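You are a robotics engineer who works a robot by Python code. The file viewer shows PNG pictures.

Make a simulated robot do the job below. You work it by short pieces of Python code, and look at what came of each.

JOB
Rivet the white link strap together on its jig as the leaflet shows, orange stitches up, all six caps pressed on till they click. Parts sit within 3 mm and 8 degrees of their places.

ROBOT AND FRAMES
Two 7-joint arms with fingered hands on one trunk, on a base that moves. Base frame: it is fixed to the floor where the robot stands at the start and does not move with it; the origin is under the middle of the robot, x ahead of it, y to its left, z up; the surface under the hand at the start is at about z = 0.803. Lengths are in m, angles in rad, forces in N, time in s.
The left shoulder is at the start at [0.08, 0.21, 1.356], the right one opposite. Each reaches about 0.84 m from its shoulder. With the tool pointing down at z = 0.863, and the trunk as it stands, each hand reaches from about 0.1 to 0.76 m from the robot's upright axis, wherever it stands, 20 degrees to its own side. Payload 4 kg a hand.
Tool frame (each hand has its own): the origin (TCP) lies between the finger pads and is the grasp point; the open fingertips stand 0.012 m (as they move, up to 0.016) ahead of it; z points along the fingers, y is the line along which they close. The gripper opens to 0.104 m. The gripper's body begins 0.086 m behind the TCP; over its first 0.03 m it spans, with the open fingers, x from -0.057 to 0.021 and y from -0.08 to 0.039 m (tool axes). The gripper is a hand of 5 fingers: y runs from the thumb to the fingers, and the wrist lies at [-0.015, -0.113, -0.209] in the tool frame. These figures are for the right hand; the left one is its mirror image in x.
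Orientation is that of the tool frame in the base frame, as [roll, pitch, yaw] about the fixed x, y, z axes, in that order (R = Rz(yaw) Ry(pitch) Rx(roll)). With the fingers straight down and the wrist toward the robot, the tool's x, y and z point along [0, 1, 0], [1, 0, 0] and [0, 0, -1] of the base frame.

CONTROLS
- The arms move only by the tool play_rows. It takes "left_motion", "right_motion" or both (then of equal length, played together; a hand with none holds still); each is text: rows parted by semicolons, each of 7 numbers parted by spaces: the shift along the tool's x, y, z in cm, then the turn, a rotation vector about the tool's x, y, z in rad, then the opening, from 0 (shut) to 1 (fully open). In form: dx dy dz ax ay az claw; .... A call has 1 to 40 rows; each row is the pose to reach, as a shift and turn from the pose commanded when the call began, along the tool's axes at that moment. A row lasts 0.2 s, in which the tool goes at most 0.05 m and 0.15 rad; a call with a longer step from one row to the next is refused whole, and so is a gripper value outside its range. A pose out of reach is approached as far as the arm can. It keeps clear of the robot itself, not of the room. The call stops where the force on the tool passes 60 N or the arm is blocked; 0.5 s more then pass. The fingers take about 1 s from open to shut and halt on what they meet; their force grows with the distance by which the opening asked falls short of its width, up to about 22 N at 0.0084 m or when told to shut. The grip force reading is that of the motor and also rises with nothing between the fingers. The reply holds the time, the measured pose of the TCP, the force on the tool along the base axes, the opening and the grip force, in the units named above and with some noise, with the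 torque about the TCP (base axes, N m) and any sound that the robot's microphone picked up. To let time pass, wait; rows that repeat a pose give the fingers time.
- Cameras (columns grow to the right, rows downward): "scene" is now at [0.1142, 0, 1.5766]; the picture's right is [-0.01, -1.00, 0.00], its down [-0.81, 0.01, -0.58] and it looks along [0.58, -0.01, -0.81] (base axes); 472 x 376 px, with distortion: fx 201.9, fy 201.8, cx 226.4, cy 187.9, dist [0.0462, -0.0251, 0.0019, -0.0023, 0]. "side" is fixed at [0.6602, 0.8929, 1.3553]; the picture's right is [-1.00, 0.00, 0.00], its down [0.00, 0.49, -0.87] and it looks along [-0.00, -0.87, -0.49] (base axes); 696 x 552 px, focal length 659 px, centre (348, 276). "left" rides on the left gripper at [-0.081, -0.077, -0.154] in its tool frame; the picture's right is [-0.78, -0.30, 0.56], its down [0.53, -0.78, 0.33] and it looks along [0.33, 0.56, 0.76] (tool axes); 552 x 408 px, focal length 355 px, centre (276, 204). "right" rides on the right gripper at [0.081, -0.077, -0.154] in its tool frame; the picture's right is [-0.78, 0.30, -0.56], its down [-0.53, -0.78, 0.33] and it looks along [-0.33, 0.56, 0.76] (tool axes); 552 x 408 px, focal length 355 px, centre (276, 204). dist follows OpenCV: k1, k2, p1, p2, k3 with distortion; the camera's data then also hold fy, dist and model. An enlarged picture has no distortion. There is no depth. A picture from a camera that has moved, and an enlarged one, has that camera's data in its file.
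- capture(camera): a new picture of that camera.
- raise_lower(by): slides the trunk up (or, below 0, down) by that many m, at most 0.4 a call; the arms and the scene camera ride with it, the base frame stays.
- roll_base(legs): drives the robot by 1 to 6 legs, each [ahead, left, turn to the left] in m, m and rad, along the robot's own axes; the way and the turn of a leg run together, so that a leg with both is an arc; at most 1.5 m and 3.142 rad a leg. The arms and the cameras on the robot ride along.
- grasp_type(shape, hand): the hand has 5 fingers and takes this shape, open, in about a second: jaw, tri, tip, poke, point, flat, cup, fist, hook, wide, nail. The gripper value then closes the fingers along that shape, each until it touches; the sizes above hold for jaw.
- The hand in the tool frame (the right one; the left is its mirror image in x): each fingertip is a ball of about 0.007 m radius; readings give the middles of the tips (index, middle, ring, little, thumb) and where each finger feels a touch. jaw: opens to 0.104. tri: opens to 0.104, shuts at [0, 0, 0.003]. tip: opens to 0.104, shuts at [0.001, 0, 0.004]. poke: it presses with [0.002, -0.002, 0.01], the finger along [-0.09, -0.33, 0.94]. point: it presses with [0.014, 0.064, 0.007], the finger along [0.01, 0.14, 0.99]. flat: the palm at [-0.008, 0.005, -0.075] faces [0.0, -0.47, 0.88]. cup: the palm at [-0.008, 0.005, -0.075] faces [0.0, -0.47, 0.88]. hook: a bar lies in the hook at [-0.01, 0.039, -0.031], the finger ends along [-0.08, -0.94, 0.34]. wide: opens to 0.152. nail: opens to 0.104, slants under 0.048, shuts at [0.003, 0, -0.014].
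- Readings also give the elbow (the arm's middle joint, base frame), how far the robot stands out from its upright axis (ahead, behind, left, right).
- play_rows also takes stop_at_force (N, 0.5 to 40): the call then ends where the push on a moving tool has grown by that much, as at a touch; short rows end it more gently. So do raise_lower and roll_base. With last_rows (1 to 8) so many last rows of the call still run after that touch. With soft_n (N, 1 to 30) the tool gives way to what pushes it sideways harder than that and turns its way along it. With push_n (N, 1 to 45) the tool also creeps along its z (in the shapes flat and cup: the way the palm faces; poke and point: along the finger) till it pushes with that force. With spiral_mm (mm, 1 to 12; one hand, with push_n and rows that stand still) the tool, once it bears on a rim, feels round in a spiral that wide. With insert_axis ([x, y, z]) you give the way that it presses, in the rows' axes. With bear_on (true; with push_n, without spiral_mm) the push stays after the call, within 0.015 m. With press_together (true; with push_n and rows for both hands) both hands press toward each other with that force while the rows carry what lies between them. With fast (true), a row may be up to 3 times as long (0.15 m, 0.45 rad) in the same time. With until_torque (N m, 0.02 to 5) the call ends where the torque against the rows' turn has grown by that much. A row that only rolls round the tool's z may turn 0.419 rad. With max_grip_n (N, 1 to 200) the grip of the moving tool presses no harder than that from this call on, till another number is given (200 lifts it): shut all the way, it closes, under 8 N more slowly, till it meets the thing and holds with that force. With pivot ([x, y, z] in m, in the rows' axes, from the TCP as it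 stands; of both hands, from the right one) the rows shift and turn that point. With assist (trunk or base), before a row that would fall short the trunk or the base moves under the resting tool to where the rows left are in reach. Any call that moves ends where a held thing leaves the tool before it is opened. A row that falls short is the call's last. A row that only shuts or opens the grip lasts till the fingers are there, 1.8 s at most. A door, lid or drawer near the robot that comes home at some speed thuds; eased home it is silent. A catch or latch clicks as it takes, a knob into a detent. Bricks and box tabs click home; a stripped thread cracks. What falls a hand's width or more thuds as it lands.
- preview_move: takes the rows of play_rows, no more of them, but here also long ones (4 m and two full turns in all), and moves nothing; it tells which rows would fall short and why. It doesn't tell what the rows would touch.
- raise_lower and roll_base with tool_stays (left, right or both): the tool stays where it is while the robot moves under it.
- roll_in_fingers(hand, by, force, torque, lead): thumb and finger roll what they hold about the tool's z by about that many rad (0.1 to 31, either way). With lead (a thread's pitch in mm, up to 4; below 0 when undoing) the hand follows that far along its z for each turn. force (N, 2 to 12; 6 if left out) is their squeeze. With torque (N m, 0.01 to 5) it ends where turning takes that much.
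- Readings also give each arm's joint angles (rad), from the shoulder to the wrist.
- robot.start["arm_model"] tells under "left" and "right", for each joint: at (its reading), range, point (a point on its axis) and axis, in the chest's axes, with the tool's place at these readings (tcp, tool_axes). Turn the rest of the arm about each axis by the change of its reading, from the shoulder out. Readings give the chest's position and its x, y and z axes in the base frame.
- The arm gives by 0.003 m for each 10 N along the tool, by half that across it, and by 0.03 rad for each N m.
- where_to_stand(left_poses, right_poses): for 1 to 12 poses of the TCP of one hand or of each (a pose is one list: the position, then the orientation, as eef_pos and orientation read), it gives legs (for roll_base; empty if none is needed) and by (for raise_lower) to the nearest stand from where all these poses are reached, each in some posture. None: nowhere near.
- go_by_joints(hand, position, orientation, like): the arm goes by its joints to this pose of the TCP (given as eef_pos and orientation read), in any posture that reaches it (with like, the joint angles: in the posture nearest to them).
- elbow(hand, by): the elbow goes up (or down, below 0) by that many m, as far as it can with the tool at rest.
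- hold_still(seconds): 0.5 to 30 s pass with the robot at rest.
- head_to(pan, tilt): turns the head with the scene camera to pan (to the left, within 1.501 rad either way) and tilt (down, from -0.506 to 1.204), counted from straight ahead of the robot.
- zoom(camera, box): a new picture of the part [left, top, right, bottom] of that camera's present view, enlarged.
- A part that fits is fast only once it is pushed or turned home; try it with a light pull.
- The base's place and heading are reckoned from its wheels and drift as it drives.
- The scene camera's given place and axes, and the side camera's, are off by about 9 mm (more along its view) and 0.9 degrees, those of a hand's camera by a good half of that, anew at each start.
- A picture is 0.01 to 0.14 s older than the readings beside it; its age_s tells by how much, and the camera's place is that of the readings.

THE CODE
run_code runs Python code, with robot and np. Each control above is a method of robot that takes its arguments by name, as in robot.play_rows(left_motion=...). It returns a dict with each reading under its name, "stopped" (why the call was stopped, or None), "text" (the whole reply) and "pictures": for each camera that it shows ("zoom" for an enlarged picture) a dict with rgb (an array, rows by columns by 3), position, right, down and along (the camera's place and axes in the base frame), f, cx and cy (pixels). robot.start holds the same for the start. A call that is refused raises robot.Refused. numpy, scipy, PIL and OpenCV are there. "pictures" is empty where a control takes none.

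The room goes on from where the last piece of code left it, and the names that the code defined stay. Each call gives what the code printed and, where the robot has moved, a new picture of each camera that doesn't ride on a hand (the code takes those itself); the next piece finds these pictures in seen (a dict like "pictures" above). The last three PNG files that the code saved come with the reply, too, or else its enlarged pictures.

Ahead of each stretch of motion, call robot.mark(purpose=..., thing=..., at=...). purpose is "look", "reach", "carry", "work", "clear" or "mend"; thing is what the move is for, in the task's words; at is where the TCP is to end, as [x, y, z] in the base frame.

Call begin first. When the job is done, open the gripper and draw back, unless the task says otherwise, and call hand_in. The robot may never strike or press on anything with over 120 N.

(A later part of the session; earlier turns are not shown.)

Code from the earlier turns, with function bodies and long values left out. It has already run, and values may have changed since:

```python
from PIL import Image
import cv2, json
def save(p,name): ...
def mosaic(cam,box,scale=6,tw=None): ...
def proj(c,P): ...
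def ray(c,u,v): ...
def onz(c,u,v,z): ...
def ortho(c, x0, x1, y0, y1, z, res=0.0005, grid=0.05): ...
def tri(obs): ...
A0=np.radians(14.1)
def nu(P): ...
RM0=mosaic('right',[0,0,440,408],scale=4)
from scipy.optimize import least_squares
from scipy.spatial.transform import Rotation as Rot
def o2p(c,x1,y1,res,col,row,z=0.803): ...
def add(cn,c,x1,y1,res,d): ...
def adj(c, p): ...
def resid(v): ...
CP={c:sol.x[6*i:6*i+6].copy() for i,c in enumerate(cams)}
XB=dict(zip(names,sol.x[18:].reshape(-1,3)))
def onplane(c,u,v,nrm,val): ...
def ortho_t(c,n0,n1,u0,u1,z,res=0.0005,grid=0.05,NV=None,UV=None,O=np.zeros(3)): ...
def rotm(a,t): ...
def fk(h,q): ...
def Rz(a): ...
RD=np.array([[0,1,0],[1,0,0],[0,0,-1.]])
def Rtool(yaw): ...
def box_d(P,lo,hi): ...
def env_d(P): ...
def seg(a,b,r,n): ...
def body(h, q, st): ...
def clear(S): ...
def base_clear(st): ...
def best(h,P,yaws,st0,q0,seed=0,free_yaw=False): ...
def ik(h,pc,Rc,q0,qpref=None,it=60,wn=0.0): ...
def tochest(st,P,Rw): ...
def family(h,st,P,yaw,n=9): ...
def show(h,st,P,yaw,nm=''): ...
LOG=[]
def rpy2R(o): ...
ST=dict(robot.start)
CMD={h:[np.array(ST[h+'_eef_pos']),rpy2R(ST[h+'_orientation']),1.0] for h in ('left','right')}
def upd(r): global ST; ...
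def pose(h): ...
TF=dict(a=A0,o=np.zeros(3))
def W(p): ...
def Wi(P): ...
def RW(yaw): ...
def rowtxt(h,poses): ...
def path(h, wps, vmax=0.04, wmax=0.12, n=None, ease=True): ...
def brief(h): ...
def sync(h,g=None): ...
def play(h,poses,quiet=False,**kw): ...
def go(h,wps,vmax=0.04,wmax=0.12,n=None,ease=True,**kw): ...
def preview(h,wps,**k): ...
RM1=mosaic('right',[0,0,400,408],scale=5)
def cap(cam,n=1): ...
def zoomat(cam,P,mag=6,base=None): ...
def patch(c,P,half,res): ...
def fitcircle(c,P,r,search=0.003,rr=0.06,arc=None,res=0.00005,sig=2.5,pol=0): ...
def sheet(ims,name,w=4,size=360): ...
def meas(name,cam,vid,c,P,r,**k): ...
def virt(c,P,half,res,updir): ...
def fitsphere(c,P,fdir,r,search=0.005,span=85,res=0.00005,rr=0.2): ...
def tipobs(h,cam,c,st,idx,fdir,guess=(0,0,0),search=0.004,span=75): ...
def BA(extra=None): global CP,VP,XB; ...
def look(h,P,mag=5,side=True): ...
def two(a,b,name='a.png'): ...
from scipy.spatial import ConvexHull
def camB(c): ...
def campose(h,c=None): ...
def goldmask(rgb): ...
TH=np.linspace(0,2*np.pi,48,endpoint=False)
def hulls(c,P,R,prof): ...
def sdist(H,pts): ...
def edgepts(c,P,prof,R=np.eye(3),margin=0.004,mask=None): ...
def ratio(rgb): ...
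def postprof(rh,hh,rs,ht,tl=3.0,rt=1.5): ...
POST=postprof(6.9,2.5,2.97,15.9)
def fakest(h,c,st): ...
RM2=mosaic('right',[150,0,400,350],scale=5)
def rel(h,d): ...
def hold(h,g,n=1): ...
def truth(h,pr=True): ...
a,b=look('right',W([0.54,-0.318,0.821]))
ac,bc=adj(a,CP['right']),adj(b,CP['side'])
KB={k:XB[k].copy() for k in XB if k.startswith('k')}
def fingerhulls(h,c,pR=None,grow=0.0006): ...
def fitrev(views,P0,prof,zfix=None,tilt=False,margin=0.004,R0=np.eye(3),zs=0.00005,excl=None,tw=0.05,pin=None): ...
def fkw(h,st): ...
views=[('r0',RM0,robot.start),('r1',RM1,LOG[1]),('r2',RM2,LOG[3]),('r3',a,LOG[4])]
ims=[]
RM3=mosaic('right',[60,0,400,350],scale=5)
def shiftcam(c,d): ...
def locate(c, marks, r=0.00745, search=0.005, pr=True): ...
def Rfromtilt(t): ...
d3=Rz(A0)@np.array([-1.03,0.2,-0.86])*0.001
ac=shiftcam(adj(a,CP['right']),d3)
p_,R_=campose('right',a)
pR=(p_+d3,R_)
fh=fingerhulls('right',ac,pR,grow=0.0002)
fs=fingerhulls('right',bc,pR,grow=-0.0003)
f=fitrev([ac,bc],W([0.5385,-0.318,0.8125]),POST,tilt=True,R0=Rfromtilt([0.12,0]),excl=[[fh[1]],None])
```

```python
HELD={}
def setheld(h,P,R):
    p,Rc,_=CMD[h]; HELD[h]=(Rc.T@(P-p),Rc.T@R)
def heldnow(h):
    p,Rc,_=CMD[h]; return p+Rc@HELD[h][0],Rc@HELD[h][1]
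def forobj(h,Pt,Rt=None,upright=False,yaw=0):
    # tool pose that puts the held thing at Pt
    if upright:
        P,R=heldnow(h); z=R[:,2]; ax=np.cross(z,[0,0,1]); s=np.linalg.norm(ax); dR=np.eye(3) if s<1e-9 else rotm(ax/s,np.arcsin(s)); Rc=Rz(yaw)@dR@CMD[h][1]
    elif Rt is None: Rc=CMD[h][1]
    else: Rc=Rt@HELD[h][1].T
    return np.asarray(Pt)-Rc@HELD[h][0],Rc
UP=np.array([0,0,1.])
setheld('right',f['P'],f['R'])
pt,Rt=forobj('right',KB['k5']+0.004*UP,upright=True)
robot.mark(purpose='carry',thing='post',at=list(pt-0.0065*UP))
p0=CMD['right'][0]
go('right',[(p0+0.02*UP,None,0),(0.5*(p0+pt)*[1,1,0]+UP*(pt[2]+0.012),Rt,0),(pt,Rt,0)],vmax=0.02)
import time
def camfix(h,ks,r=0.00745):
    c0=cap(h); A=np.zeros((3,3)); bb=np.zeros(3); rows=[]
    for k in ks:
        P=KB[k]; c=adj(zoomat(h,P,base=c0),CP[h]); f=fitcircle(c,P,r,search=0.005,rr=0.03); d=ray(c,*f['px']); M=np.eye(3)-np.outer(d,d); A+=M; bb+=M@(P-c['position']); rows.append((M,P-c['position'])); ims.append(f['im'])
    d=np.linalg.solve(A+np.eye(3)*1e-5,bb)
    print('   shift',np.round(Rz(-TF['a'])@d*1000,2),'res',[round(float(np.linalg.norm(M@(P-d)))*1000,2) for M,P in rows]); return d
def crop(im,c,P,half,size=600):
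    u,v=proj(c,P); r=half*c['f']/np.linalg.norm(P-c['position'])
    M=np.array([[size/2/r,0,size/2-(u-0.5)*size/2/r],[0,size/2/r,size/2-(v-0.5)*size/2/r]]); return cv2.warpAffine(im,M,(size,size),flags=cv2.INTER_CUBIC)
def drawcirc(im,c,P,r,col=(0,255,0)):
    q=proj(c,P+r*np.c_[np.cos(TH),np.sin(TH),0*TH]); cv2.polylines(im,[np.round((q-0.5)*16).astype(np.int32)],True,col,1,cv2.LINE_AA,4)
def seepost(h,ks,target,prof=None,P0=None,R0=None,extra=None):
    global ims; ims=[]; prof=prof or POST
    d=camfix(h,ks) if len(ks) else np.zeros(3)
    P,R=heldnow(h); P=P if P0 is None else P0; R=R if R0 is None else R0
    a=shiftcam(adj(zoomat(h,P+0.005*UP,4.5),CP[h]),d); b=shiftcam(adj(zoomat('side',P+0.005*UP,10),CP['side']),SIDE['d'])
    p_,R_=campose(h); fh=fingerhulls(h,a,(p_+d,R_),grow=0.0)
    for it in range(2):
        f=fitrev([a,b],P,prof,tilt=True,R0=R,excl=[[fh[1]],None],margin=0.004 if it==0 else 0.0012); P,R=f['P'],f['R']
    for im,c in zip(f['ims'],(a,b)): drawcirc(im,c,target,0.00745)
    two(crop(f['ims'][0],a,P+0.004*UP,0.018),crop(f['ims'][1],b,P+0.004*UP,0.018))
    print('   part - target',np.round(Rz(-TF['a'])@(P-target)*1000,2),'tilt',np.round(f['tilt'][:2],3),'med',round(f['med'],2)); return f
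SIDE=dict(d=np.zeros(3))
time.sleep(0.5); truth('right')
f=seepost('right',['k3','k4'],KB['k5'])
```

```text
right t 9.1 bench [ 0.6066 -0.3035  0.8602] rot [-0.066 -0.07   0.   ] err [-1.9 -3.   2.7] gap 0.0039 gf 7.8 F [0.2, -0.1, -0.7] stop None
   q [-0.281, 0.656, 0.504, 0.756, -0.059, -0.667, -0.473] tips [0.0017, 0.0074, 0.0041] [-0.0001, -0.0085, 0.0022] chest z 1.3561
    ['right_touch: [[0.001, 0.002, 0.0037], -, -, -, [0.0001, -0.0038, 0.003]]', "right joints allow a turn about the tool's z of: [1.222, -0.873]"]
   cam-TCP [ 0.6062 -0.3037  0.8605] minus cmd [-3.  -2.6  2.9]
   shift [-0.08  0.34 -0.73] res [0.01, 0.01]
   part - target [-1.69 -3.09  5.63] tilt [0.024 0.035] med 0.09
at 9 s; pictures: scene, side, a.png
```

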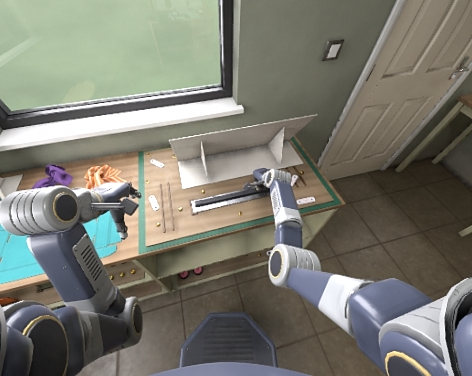

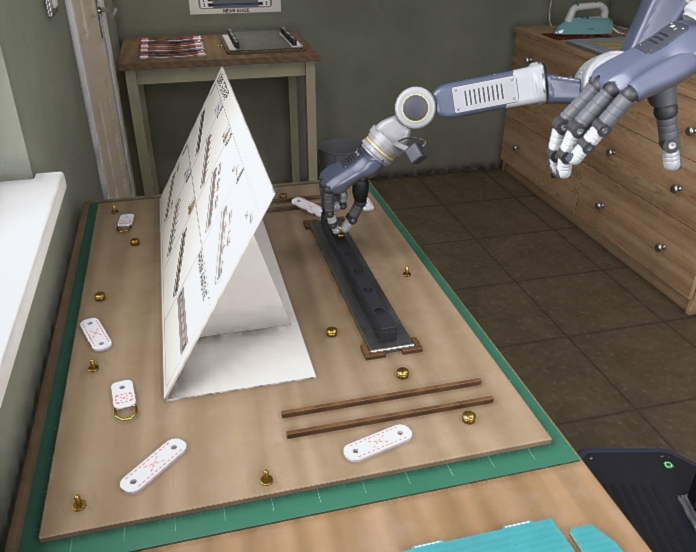

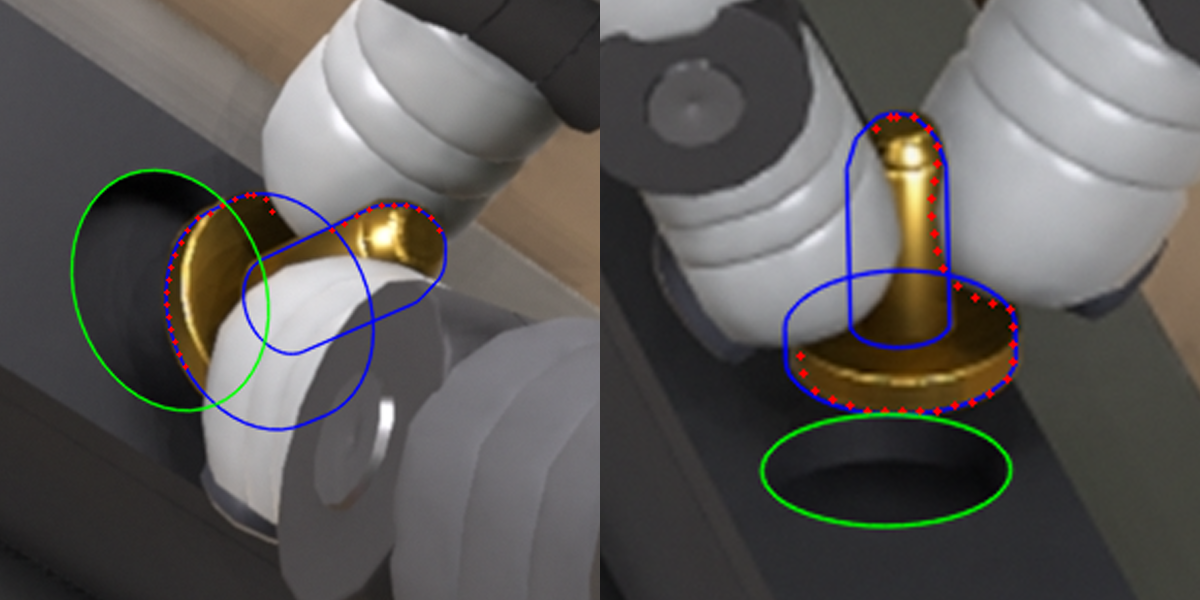

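```python
setheld('right',f['P'],f['R'])
pt,Rt=forobj('right',KB['k5']+0.0012*UP,upright=True)
go('right',[(pt,Rt,0)],n=2,ease=False)
time.sleep(0.4); truth('right')
f=seepost('right',['k3','k4'],KB['k5'])
```

```text
right t 9.7 bench [ 0.6082 -0.2994  0.8551] rot [-0.03  -0.094 -0.002] err [-2.2 -1.5  1.8] gap 0.0037 gf 8.0 F [0.2, -0.2, -1.4] stop None
   q [-0.274, 0.648, 0.511, 0.738, 0.012, -0.634, -0.517] tips [0.0017, 0.0074, 0.0041] [0.0007, -0.0095, 0.002] chest z 1.3561
    ['right_touch: [[0.0007, 0.0019, 0.0038], -, -, -, [0.0017, -0.0041, 0.0031]]', "right joints allow a turn about the tool's z of: [1.222, -0.698]"]
   cam-TCP [ 0.6072 -0.2992  0.8545] minus cmd [-3.5 -0.8  1.3]
   shift [ 0.07 -0.08 -0.19] res [0.08, 0.08]
   part - target [-0.33  2.1   0.25] tilt [-0.016 -0.009] med 0.08
at 10 s; pictures: scene, side, a.png
```

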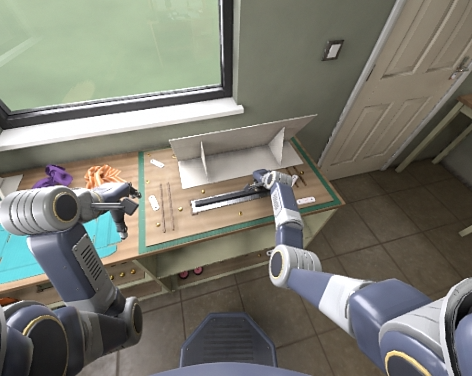

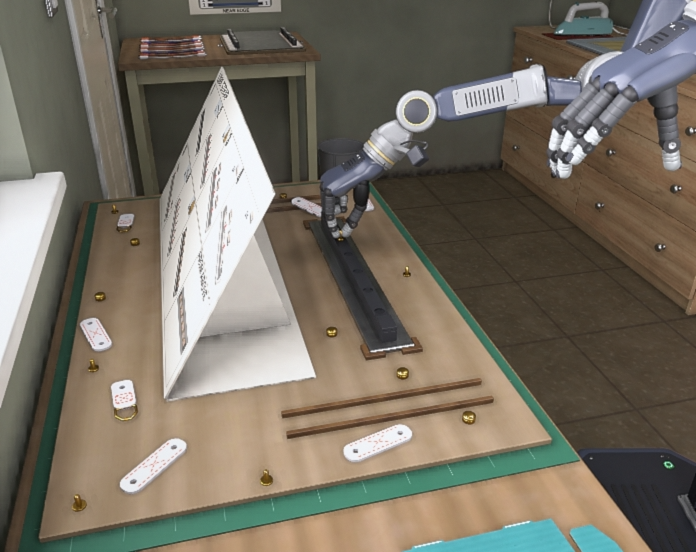

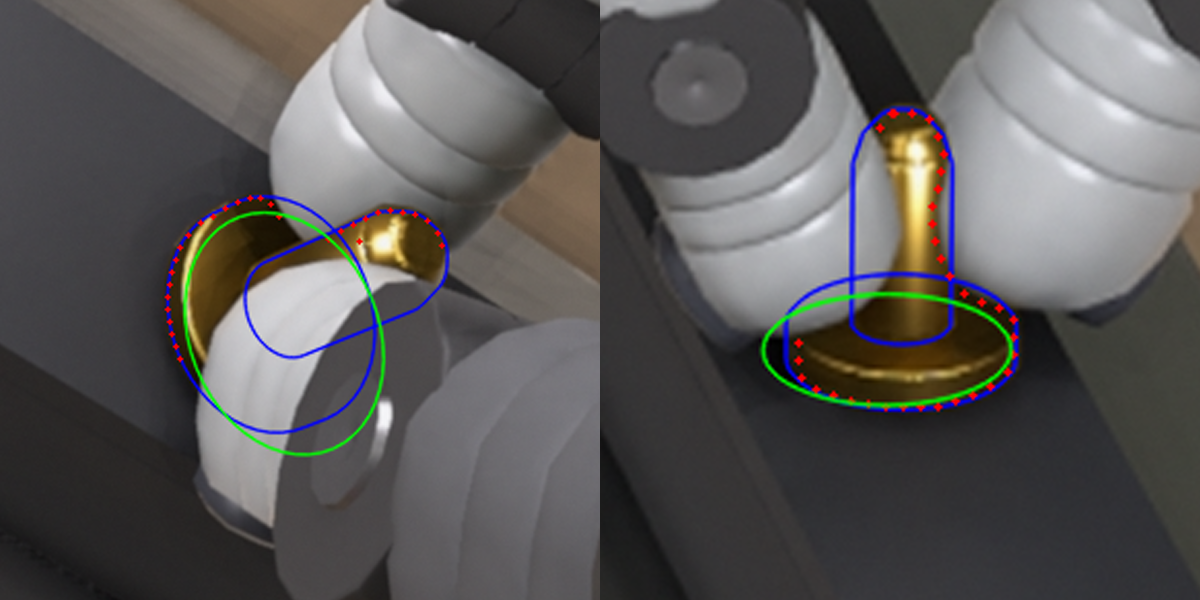

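```python
go('right',[(rel('right',[0.0004,-0.0019,-0.0006]),None,0)],n=2,ease=False)
time.sleep(0.4); truth('right')
f=seepost('right',['k3','k4'],KB['k5'],P0=KB['k5'],R0=np.eye(3))
```

```text
right t 10.4 bench [ 0.6095 -0.3024  0.8557] rot [-0.03  -0.096 -0.002] err [-1.  -2.4  3. ] gap 0.0037 gf 8.1 F [-0.1, -0.8, -0.8] stop None
   q [-0.267, 0.654, 0.511, 0.728, 0.012, -0.63, -0.522] tips [0.0017, 0.0074, 0.0041] [0.0007, -0.0095, 0.002] chest z 1.3561
    ['right_touch: [[0.0012, 0.0025, 0.0037], -, -, -, [0.0014, -0.0044, 0.0031]]', "right joints allow a turn about the tool's z of: [1.222, -0.698]"]
   cam-TCP [ 0.6086 -0.3008  0.8555] minus cmd [-2.5 -0.5  2.8]
   shift [-0.1   0.57 -1.28] res [0.0, 0.0]
   part - target [0.8  1.24 0.16] tilt [-0.008 -0.016] med 0.09
at 10 s; pictures: scene, side, a.png
```

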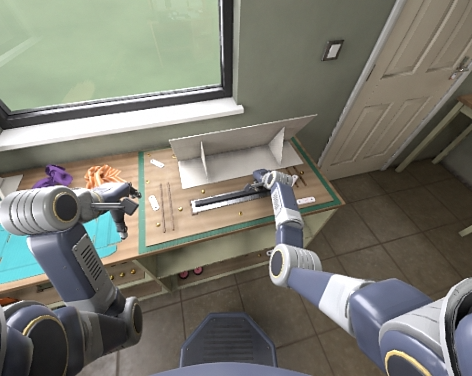

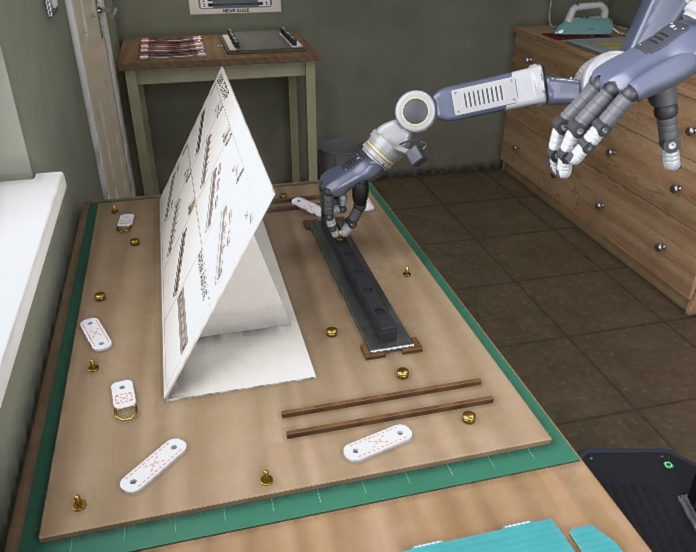

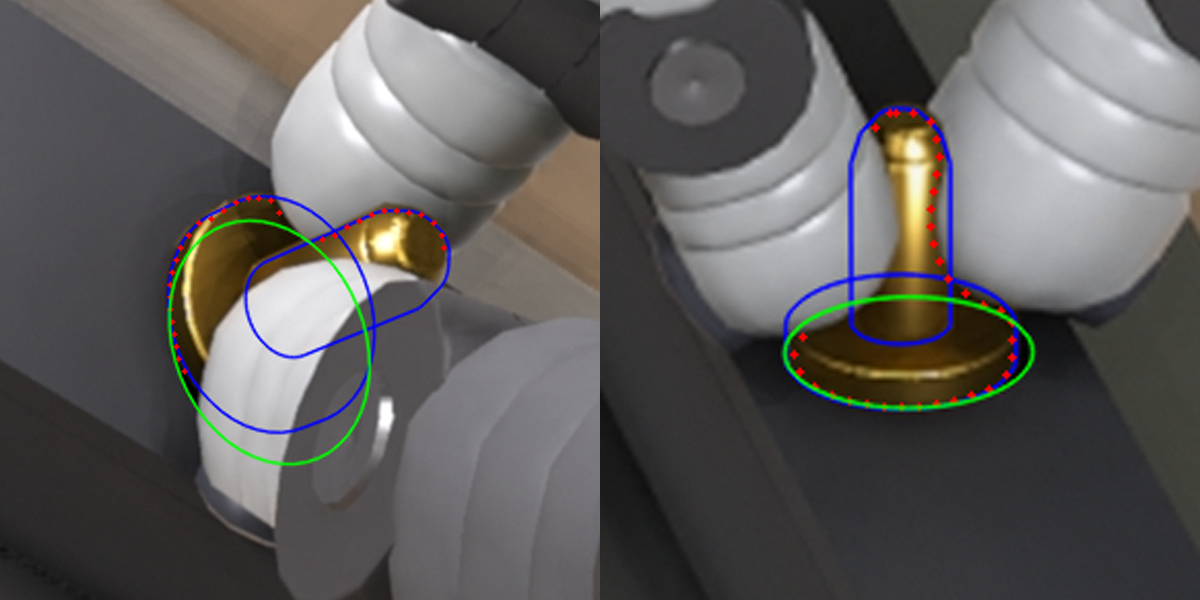

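```python
go('right',[(rel('right',[-0.0007,-0.0012,-0.0006]),None,0)],n=2,ease=False)
time.sleep(0.4); truth('right')
f=seepost('right',['k3','k4'],KB['k5'],P0=KB['k5'],R0=np.eye(3))
```

```text
right t 11.1 bench [ 0.6084 -0.3014  0.8539] rot [-0.03  -0.096 -0.002] err [-1.9 -0.4  1.8] gap 0.0037 gf 7.9 F [-0.6, -0.6, -0.2] stop None
   q [-0.265, 0.651, 0.511, 0.731, 0.017, -0.632, -0.525] tips [0.0017, 0.0074, 0.0041] [0.0007, -0.0095, 0.002] chest z 1.3561
    ['right_touch: [[0.0012, 0.0011, 0.0033], -, -, -, [0.0012, -0.0041, 0.0026]]', "right joints allow a turn about the tool's z of: [1.222, -0.698]"]
   cam-TCP [ 0.6074 -0.3016  0.8545] minus cmd [-2.9 -0.   2.4]
   shift [ 0.55 -0.07 -0.57] res [0.01, 0.01]
   part - target [ 0.19  0.03 -0.3 ] tilt [-0.002 -0.027] med 0.14
at 11 s; pictures: scene, side, a.png
```

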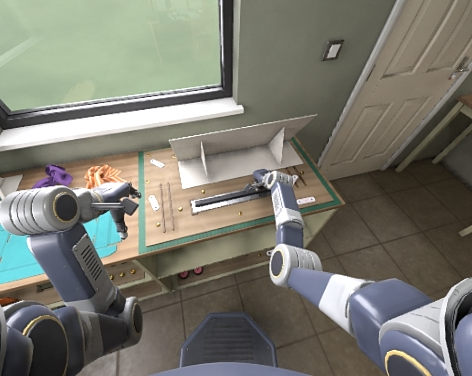

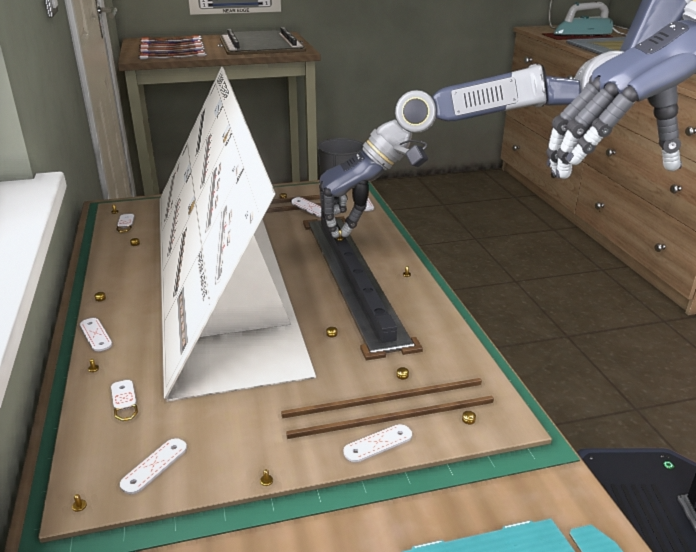

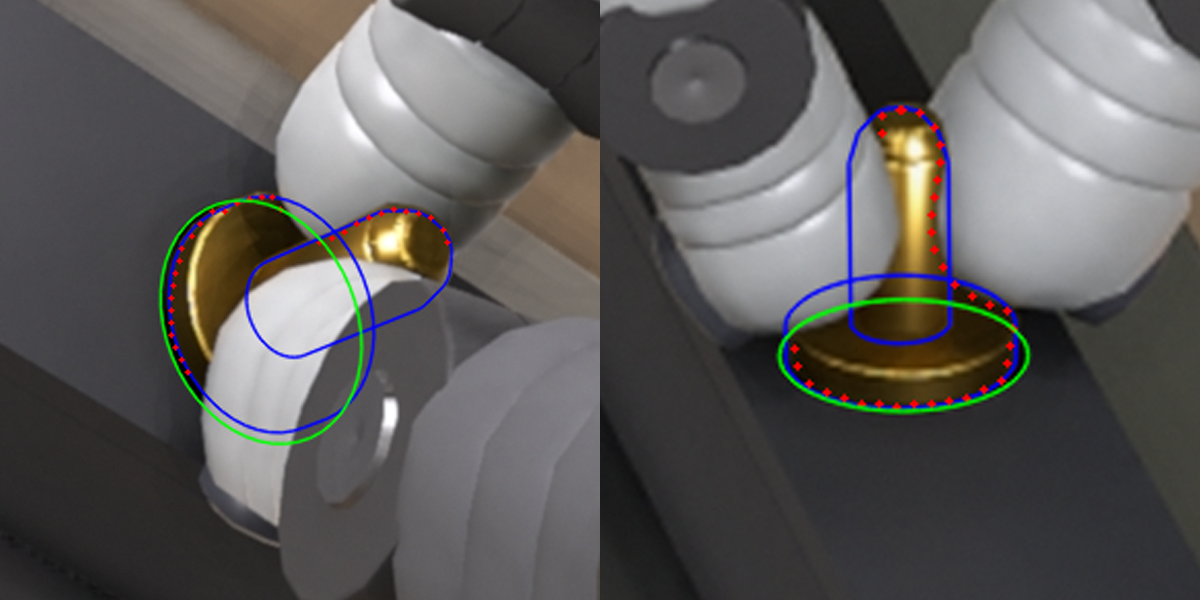

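```python
go('right',[(rel('right',[0,0,-0.0024]),None,0)],n=2,ease=False)
time.sleep(0.3); truth('right')
f=seepost('right',['k3','k4'],KB['k5'],P0=KB['k5']-0.0025*UP,R0=np.eye(3))
```

```text
right t 11.8 bench [ 0.6102 -0.3018  0.8523] rot [-0.032 -0.096 -0.002] err [-0.1 -0.4  2.6] gap 0.0039 gf 7.8 F [-2.3, 0.0, 3.3] stop None
   q [-0.26, 0.658, 0.51, 0.716, 0.017, -0.621, -0.529] tips [0.0024, 0.0057, 0.0043] [0.0007, -0.0103, 0.0026] chest z 1.3559
    ['right_touch: [[0.0018, 0.0017, 0.0033], -, -, -, [0.0022, -0.0072, 0.0058]]', "right joints allow a turn about the tool's z of: [1.222, -0.698]"]
   cam-TCP [ 0.6085 -0.3033  0.8522] minus cmd [-1.8 -1.8  2.5]
   shift [-0.71  1.35  0.26] res [0.08, 0.08]
   part - target [-0.53  0.65 -0.91] tilt [ 0.068 -0.151] med 0.16
at 12 s; pictures: scene, side, a.png
```

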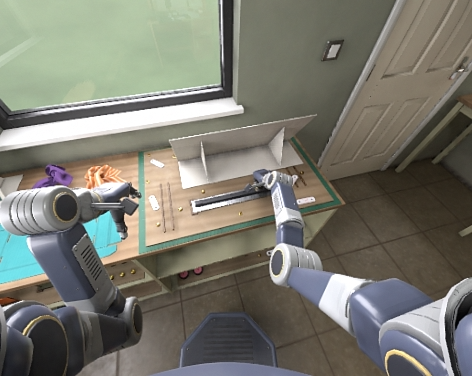

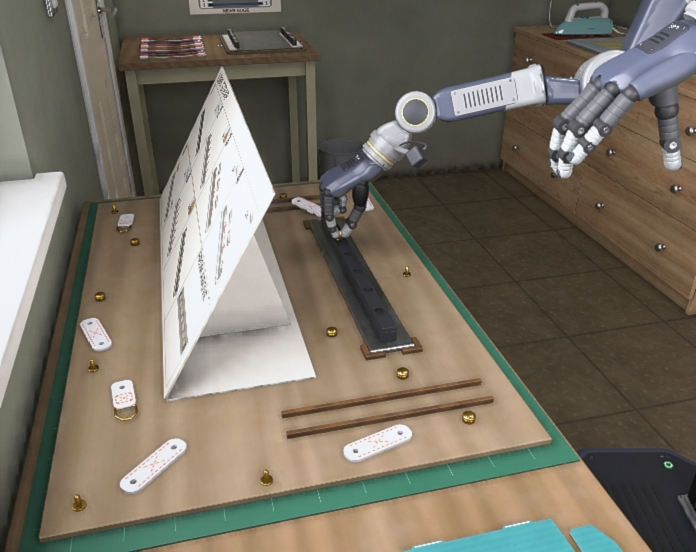

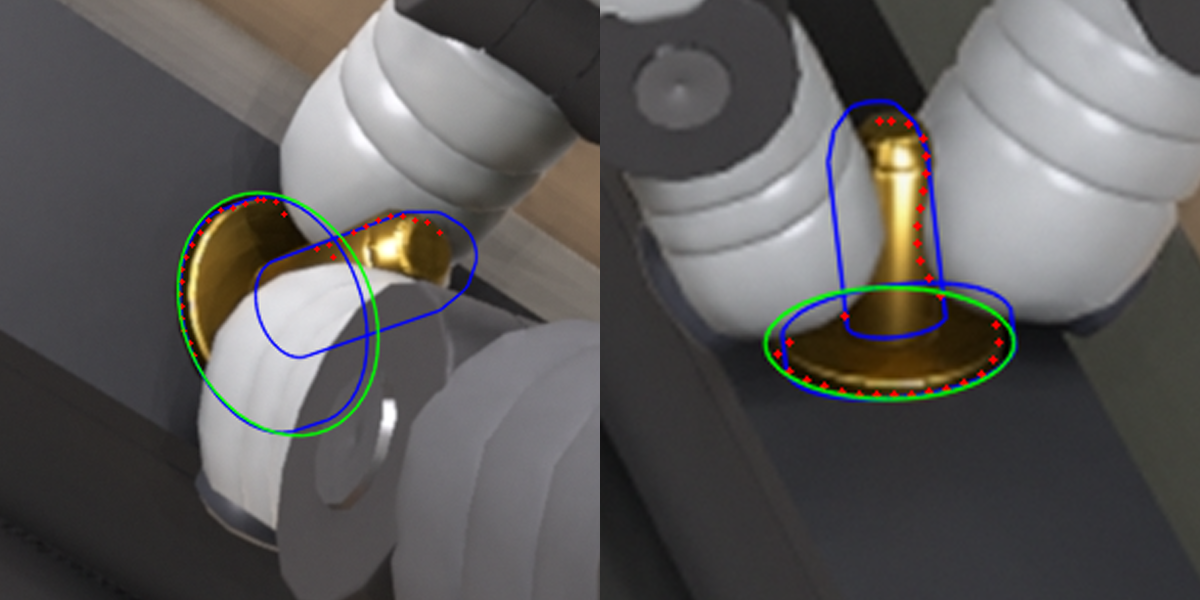

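```python
OFF={'right':np.array([-0.0024,0,0.0015]),'left':np.zeros(3)}   # true minus commanded, bench axes
def RT(yaw,tilt=0.0): return RW(yaw)@rotm([1,0,0],tilt)
print(np.round(Rot.from_matrix(Rz(-A0)@RT(0,-0.09)@RD.T).as_rotvec(),3))
ZB=0.8116
PIN={'right':np.array([0.001,-0.0003,0.0033]),'left':np.array([-0.001,-0.0003,0.0033])}
def pinchpose(h,Pb,R): return W(np.array(Pb)-OFF[h])-R@PIN[h]
robot.mark(purpose='clear',thing='post',at=list(rel('right',[0,0,0.025])))
p0,R0_,_=CMD['right']
play('right',[(p0+0.0004*UP,R0_,0.17)],quiet=True)
b=adj(zoomat('side',W([0.519,-0.196,0.818]),10),CP['side']); f=fitrev([b],W([0.519,-0.197,ZB]),POST,zfix=ZB); P6=Wi(f['P']); print(np.round(P6,4))
Rg=RT(0,-0.09); pg=pinchpose('right',[P6[0],P6[1],ZB+0.012],Rg)
robot.mark(purpose='reach',thing='post',at=list(pg))
go('right',[(p0+0.022*UP,None,0.2),(0.5*(p0+pg)*[1,1,0]+UP*0.882,Rg,0.2),(pg+0.022*UP,Rg,0.2),(pg+0.003*UP,Rg,0.2)],vmax=0.025)
def seefree(h,P0,prof,ks=(),zb=None,side=True,show=True):
    # a thing that stands on the board: where it is in the frame of the hand's own picture, and the pinch against it
    zb=ZB if zb is None else zb; global ims; ims=[]
    d=camfix(h,ks) if len(ks) else np.zeros(3)
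    a=shiftcam(adj(zoomat(h,P0+0.005*UP,4),CP[h]),d); p_,R_=campose(h); p_=p_+d; fh=fingerhulls(h,a,(p_,R_),grow=0.0005)
    P=P0
    for mg in (0.008,0.0015): f=fitrev([a],P,prof,zfix=zb,excl=[fh[1:]],margin=mg); P=f['P']
    out=[crop(f['ims'][0],a,P+0.006*UP,0.028)]
    if side:
        b=shiftcam(adj(zoomat('side',P+0.005*UP,10),CP['side']),SIDE['d']); g=fitrev([b],P,prof,zfix=zb); out.append(crop(g['ims'][0],b,P+0.006*UP,0.028)); print('   side says',np.round(Wi(g['P']),4))
    if show: Image.fromarray(np.hstack(out)).save('a.png')
    e=P-(p_+R_@PIN[h]); print('   thing',np.round(Wi(P),4),'thing - pinch',np.round(Rz(-TF['a'])@e*1000,2),'med',round(f['med'],2),'true-cmd',np.round(Rz(-TF['a'])@(p_-CMD[h][0])*1000,1)); return P,e
time.sleep(0.3)
P,e=seefree('right',W(P6),POST,['k2','k3'])
save(zoomat('side',KB['k5'],8),'b.png')
```

```text
[ 0.   -0.09  0.  ]
[ 0.5185 -0.1973  0.8116]
right t 15.7 bench [ 0.5195 -0.1989  0.8284] rot [-0.001 -0.088  0.001] err [-1.2 -1.  -0. ] gap 0.021 gf 0.1 F [-0.1, -0.4, -0.1] stop None
   q [-0.635, 0.297, 0.518, 1.126, -0.056, -0.656, -0.136] tips [-0.0005, 0.017, 0.0043] [-0.0004, -0.0179, 0.0022] chest z 1.355
    ["right joints allow a turn about the tool's z of: [1.745, -1.571]"]
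   shift [-1.28  0.25  1.04] res [0.05, 0.05]
   side says [ 0.5185 -0.1973  0.8116]
   thing [ 0.519  -0.1967  0.8116] thing - pinch [  1.05   1.75 -13.38] med 0.06 true-cmd [-2.9 -1.1 -0.1]
at 16 s; pictures: scene, side, a.png, b.png
```

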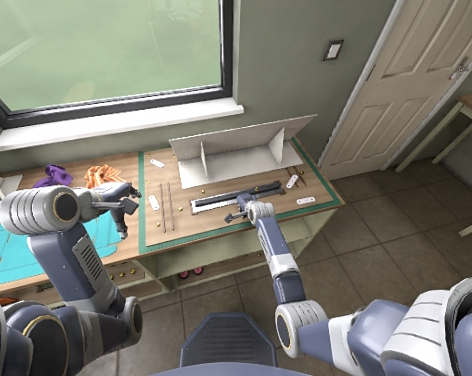

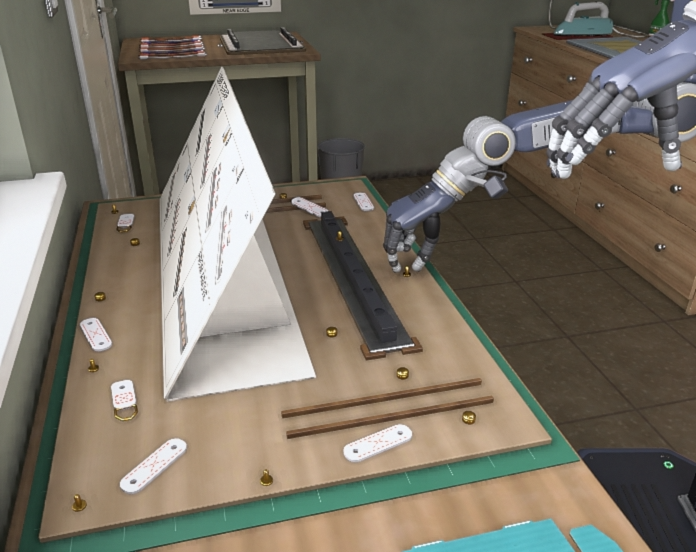

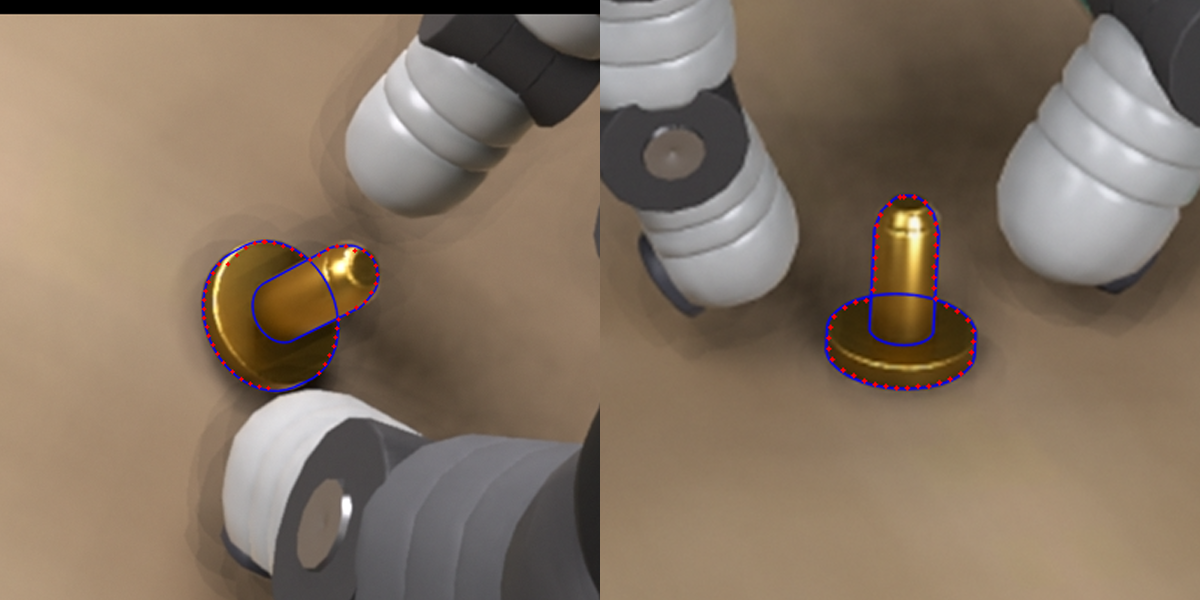

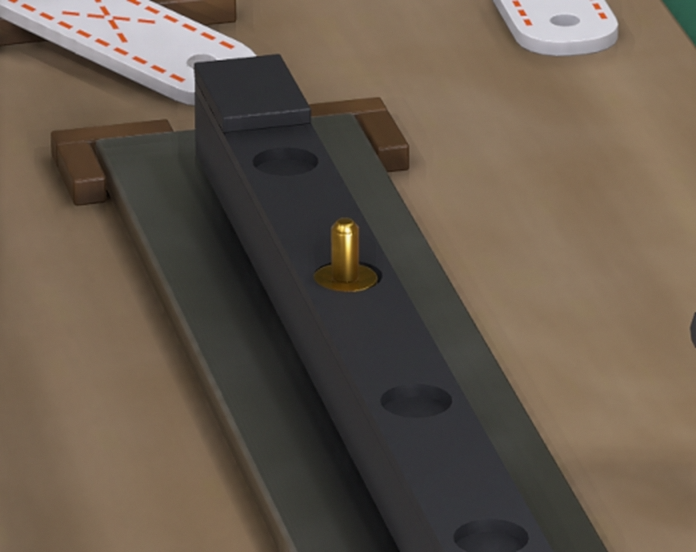

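```python
def closeon(h,e,hz,g1=0.15,force=8):
    p1=CMD[h][0]+e+hz*UP; R=CMD[h][1]
    play(h,[(p1,R,CMD[h][2]),(p1,R,0.0)],max_grip_n=force)
closeon('right',e,0.012)
f=seepost('right',['k2','k3'],P,P0=P+0.0005*UP,R0=np.eye(3)) if HELD.get('right') else None
setheld('right',f['P'],f['R'])
if f['tilt'][2]>0.97 and ST['right_finger_gap']>0.002:
    pt,Rt=forobj('right',KB['k4']+0.004*UP,upright=True); p0=CMD['right'][0]
    robot.mark(purpose='carry',thing='post',at=list(pt-0.0065*UP))
    go('right',[(p0+0.022*UP,None,0),((0.4*p0+0.6*pt)*[1,1,0]+UP*(pt[2]+0.014),Rt,0),(pt+0.004*UP,Rt,0),(pt,Rt,0)],vmax=0.02)
    import shutil; shutil.copy('a.png','b.png')
    time.sleep(0.3); f=seepost('right',['k2','k3'],KB['k4'])
```

```text
right t 17.2 bench [ 0.5204 -0.1978  0.8271] rot [-0.001 -0.088 -0.001] err [-1.2 -1.6  0.1] gap 0.003 gf 7.9 F [0.0, -1.4, 0.8] stop None
   q [-0.637, 0.302, 0.518, 1.117, -0.063, -0.651, -0.131] tips [0.0026, 0.0052, 0.0041] [0.0001, -0.0114, 0.0026] chest z 1.3554
    ['right_touch: [[0.0018, 0.0001, 0.0033], -, -, -, [0.0019, -0.0049, 0.0033]]', "right joints allow a turn about the tool's z of: [1.745, -1.571]"]
   shift [ 0.17 -0.35  0.63] res [0.03, 0.03]
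   part - target [-1.37  0.78  0.54] tilt [-0.007 -0.022] med 0.07
right t 19.9 bench [ 0.6116 -0.2416  0.8626] rot [-0.022 -0.086  0.002] err [0. 0. 0.] gap 0.0 gf 4.9 F [-0.1, -0.4, -0.3] stop stopped in row 9 (right hand): the held thing left the tool; the commanded pose is now the measured one
   q [-0.412, 0.639, 0.527, 0.784, -0.11, -0.648, -0.332] tips [0.0022, 0.0015, 0.0027] [-0.0006, -0.0084, 0.0015] chest z 1.3566
    ["right joints allow a turn about the tool's z of: [1.222, -0.873]", 'stopped in row 9 (right hand): the held thing left the tool; the commanded pose is now the measured one']
   shift [-0.05 -0.39  0.34] res [0.07, 0.07]
   part - target [-5.84 15.85 11.08] tilt [ 0.27  -0.677] med 0.33
at 20 s; pictures: scene, side, b.png, a.png
```

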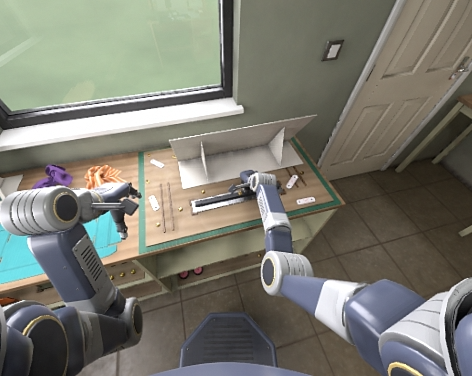

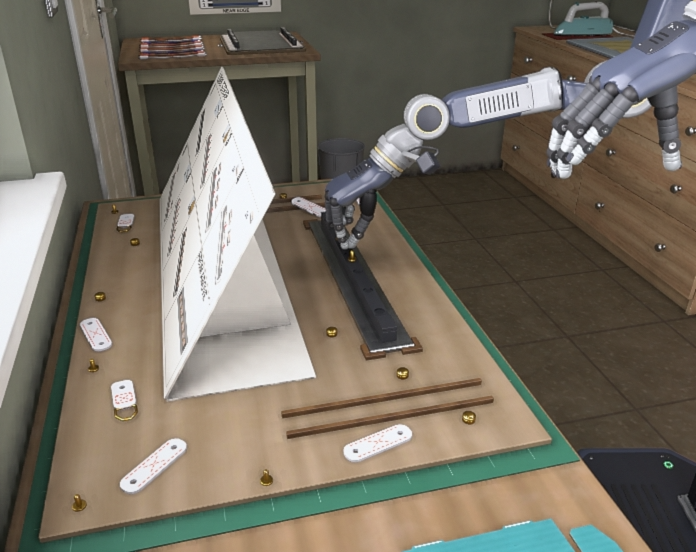

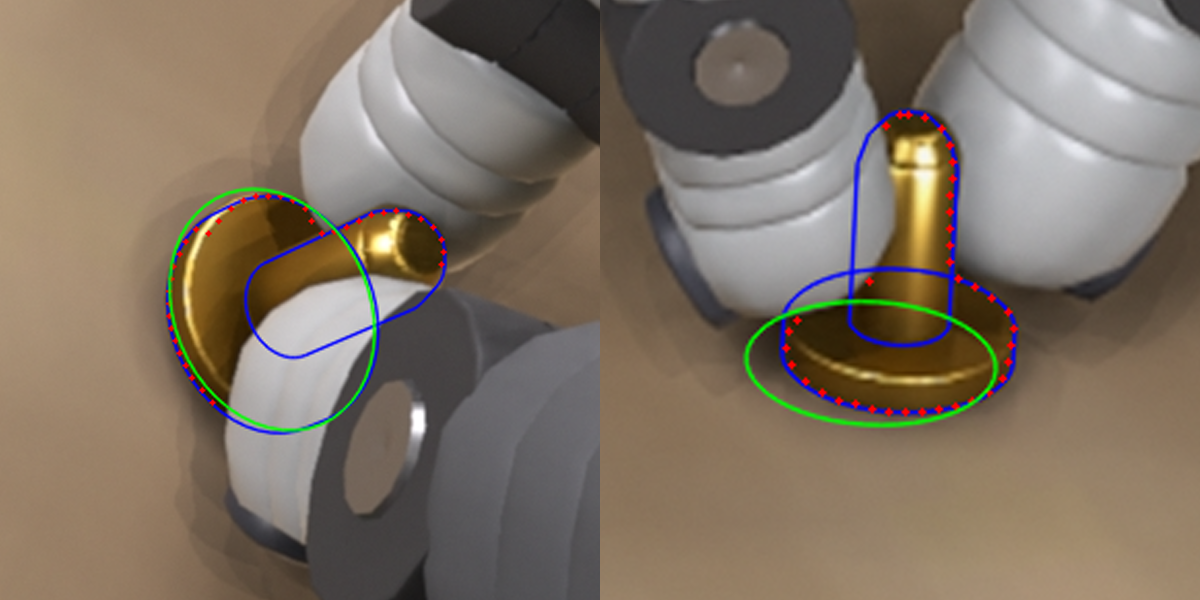

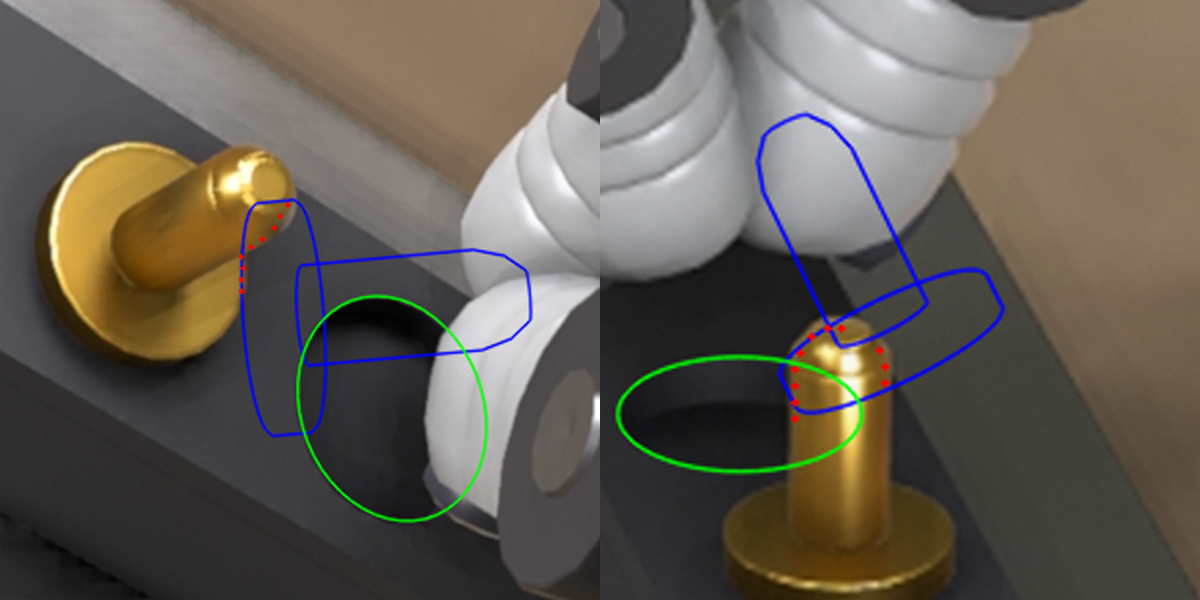

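```python
ims=[]; d=camfix('right',['k2','k3']); p_,R_=campose('right'); p_=p_+d
a=shiftcam(adj(zoomat('right',p_,4),CP['right']),d); b=adj(zoomat('side',p_,10),CP['side'])
ims=[]
for idx,r,fd in ((0,0.0066,[0,-.6,.8]),(4,0.0079,[0,.35,.93])):
    P0=p_+R_@np.array(ST['right_fingertips'][idx]); o=[]
    for c in (a,b):
        f=fitsphere(c,P0,R_@np.array(fd),r,rr=0.02,search=0.002,span=80); o.append((c,*f['px'])); ims.append(f['im'])
    P,res=tri(o); print(idx,np.round(R_.T@(P-p_)*1000,1),res,ST['right_fingertips'][idx])
sheet(ims,'b.png',4,350)
a=shiftcam(adj(zoomat('right',W([0.605,-0.222,0.845]),4),CP['right']),d); b=adj(zoomat('side',W([0.605,-0.222,0.845]),10),CP['side'])
P=W([0.604,-0.222,0.8401])
for mg in (0.008,0.0015): f=fitrev([a,b],P,POST,margin=mg,tilt=True); P=f['P']
print(np.round(Wi(P),4),f['tilt'],f['med']); two(*f['ims']); Prail=P
print(np.round(Wi(p_),4),np.round(Rz(-A0)@(p_-CMD['right'][0])*1000,1))
```

```text
shift [-0.05 -0.39  0.34] res [0.07, 0.07]
0 [1.8 2.5 4. ] [0. 0.] [0.0022, 0.0015, 0.0027]
4 [ 0.4 -8.6  2. ] [0.0001 0.0001] [-0.0006, -0.0084, 0.0015]
[ 0.6063 -0.2205  0.8403] [ 0.01424015 -0.00467685  0.99988767] 0.1585637854075418
[ 0.6106 -0.2419  0.8617] [-1.  -0.3 -0.9]
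at 20 s; pictures: b.png, a.png
```

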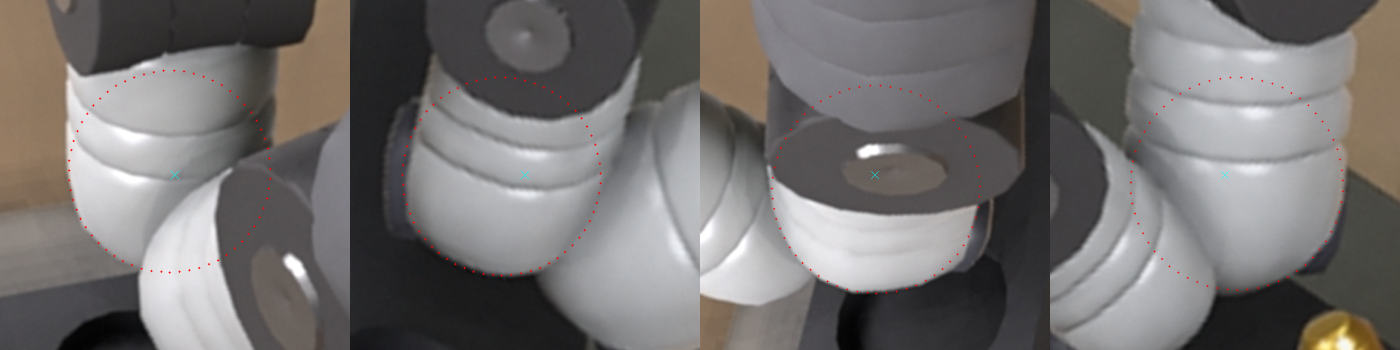

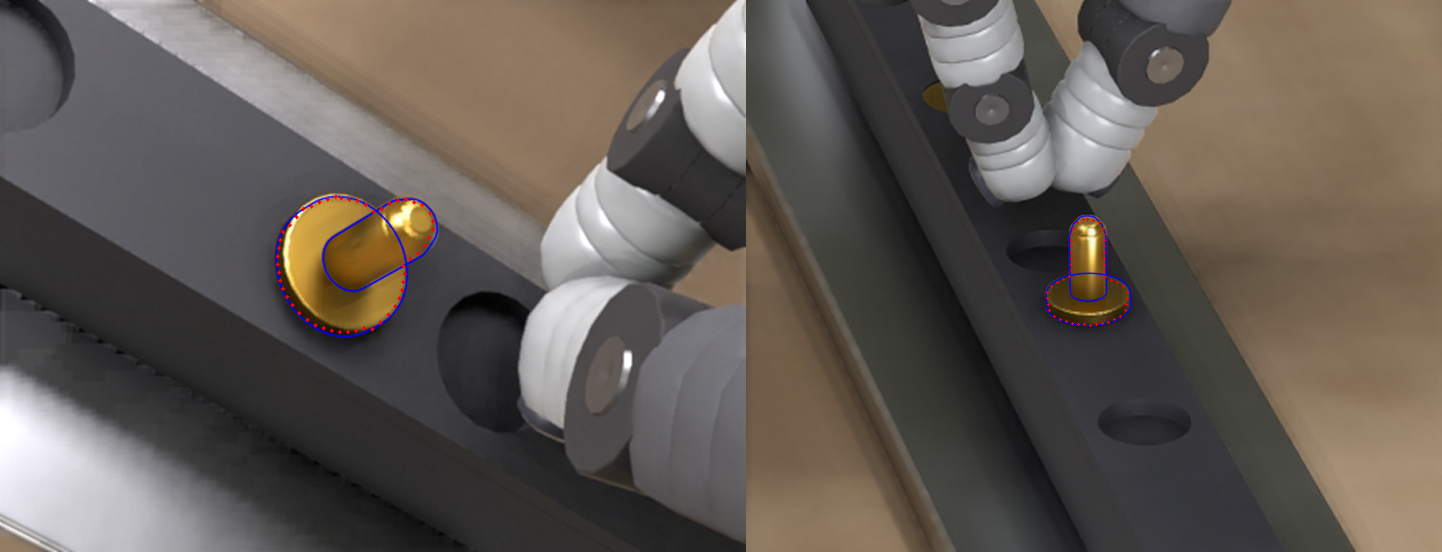

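```python
PIN={'right':np.array([-0.0001,-0.0008,0.0033]),'left':np.array([0.0001,-0.0008,0.0033])}
OFF['right']=np.array([-0.001,-0.0003,-0.0005])
Pb=Wi(Prail); Rg=RT(0,-0.09); pg=pinchpose('right',[Pb[0],Pb[1],0.8401+0.0115],Rg)
robot.mark(purpose='mend',thing='post',at=list(pg))
p0=CMD['right'][0]
play('right',[(p0,Rg,0.2),(p0,Rg,0.2)][:1]+[(p0+(pg-p0)*[t,t,t*t],Rg,0.2) for t in (0.25,0.6,0.9,1)])
time.sleep(0.3)
P,e=seefree('right',Prail,POST,['k2','k3'],zb=0.8401)
```

```text
right t 21.4 bench [ 0.6091 -0.2216  0.8563] rot [ 0.    -0.091  0.002] err [ 1.6 -1.1  0.8] gap 0.0206 gf 0.1 F [0.5, 0.8, 0.2] stop None
   q [-0.45, 0.625, 0.529, 0.778, -0.112, -0.621, -0.284] tips [0.0001, 0.0186, 0.0035] [0.0005, -0.0178, 0.0033] chest z 1.3566
    ["right joints allow a turn about the tool's z of: [1.222, -0.873]"]
   shift [-0.36 -0.53 -0.39] res [0.0, 0.0]
   side says [ 0.6064 -0.2208  0.8401]
   thing [ 0.6067 -0.2206  0.8401] thing - pinch [ -0.46   0.4  -11.37] med 0.09 true-cmd [-0.2 -0.8 -0.6]
at 21 s; pictures: scene, side, a.png
```

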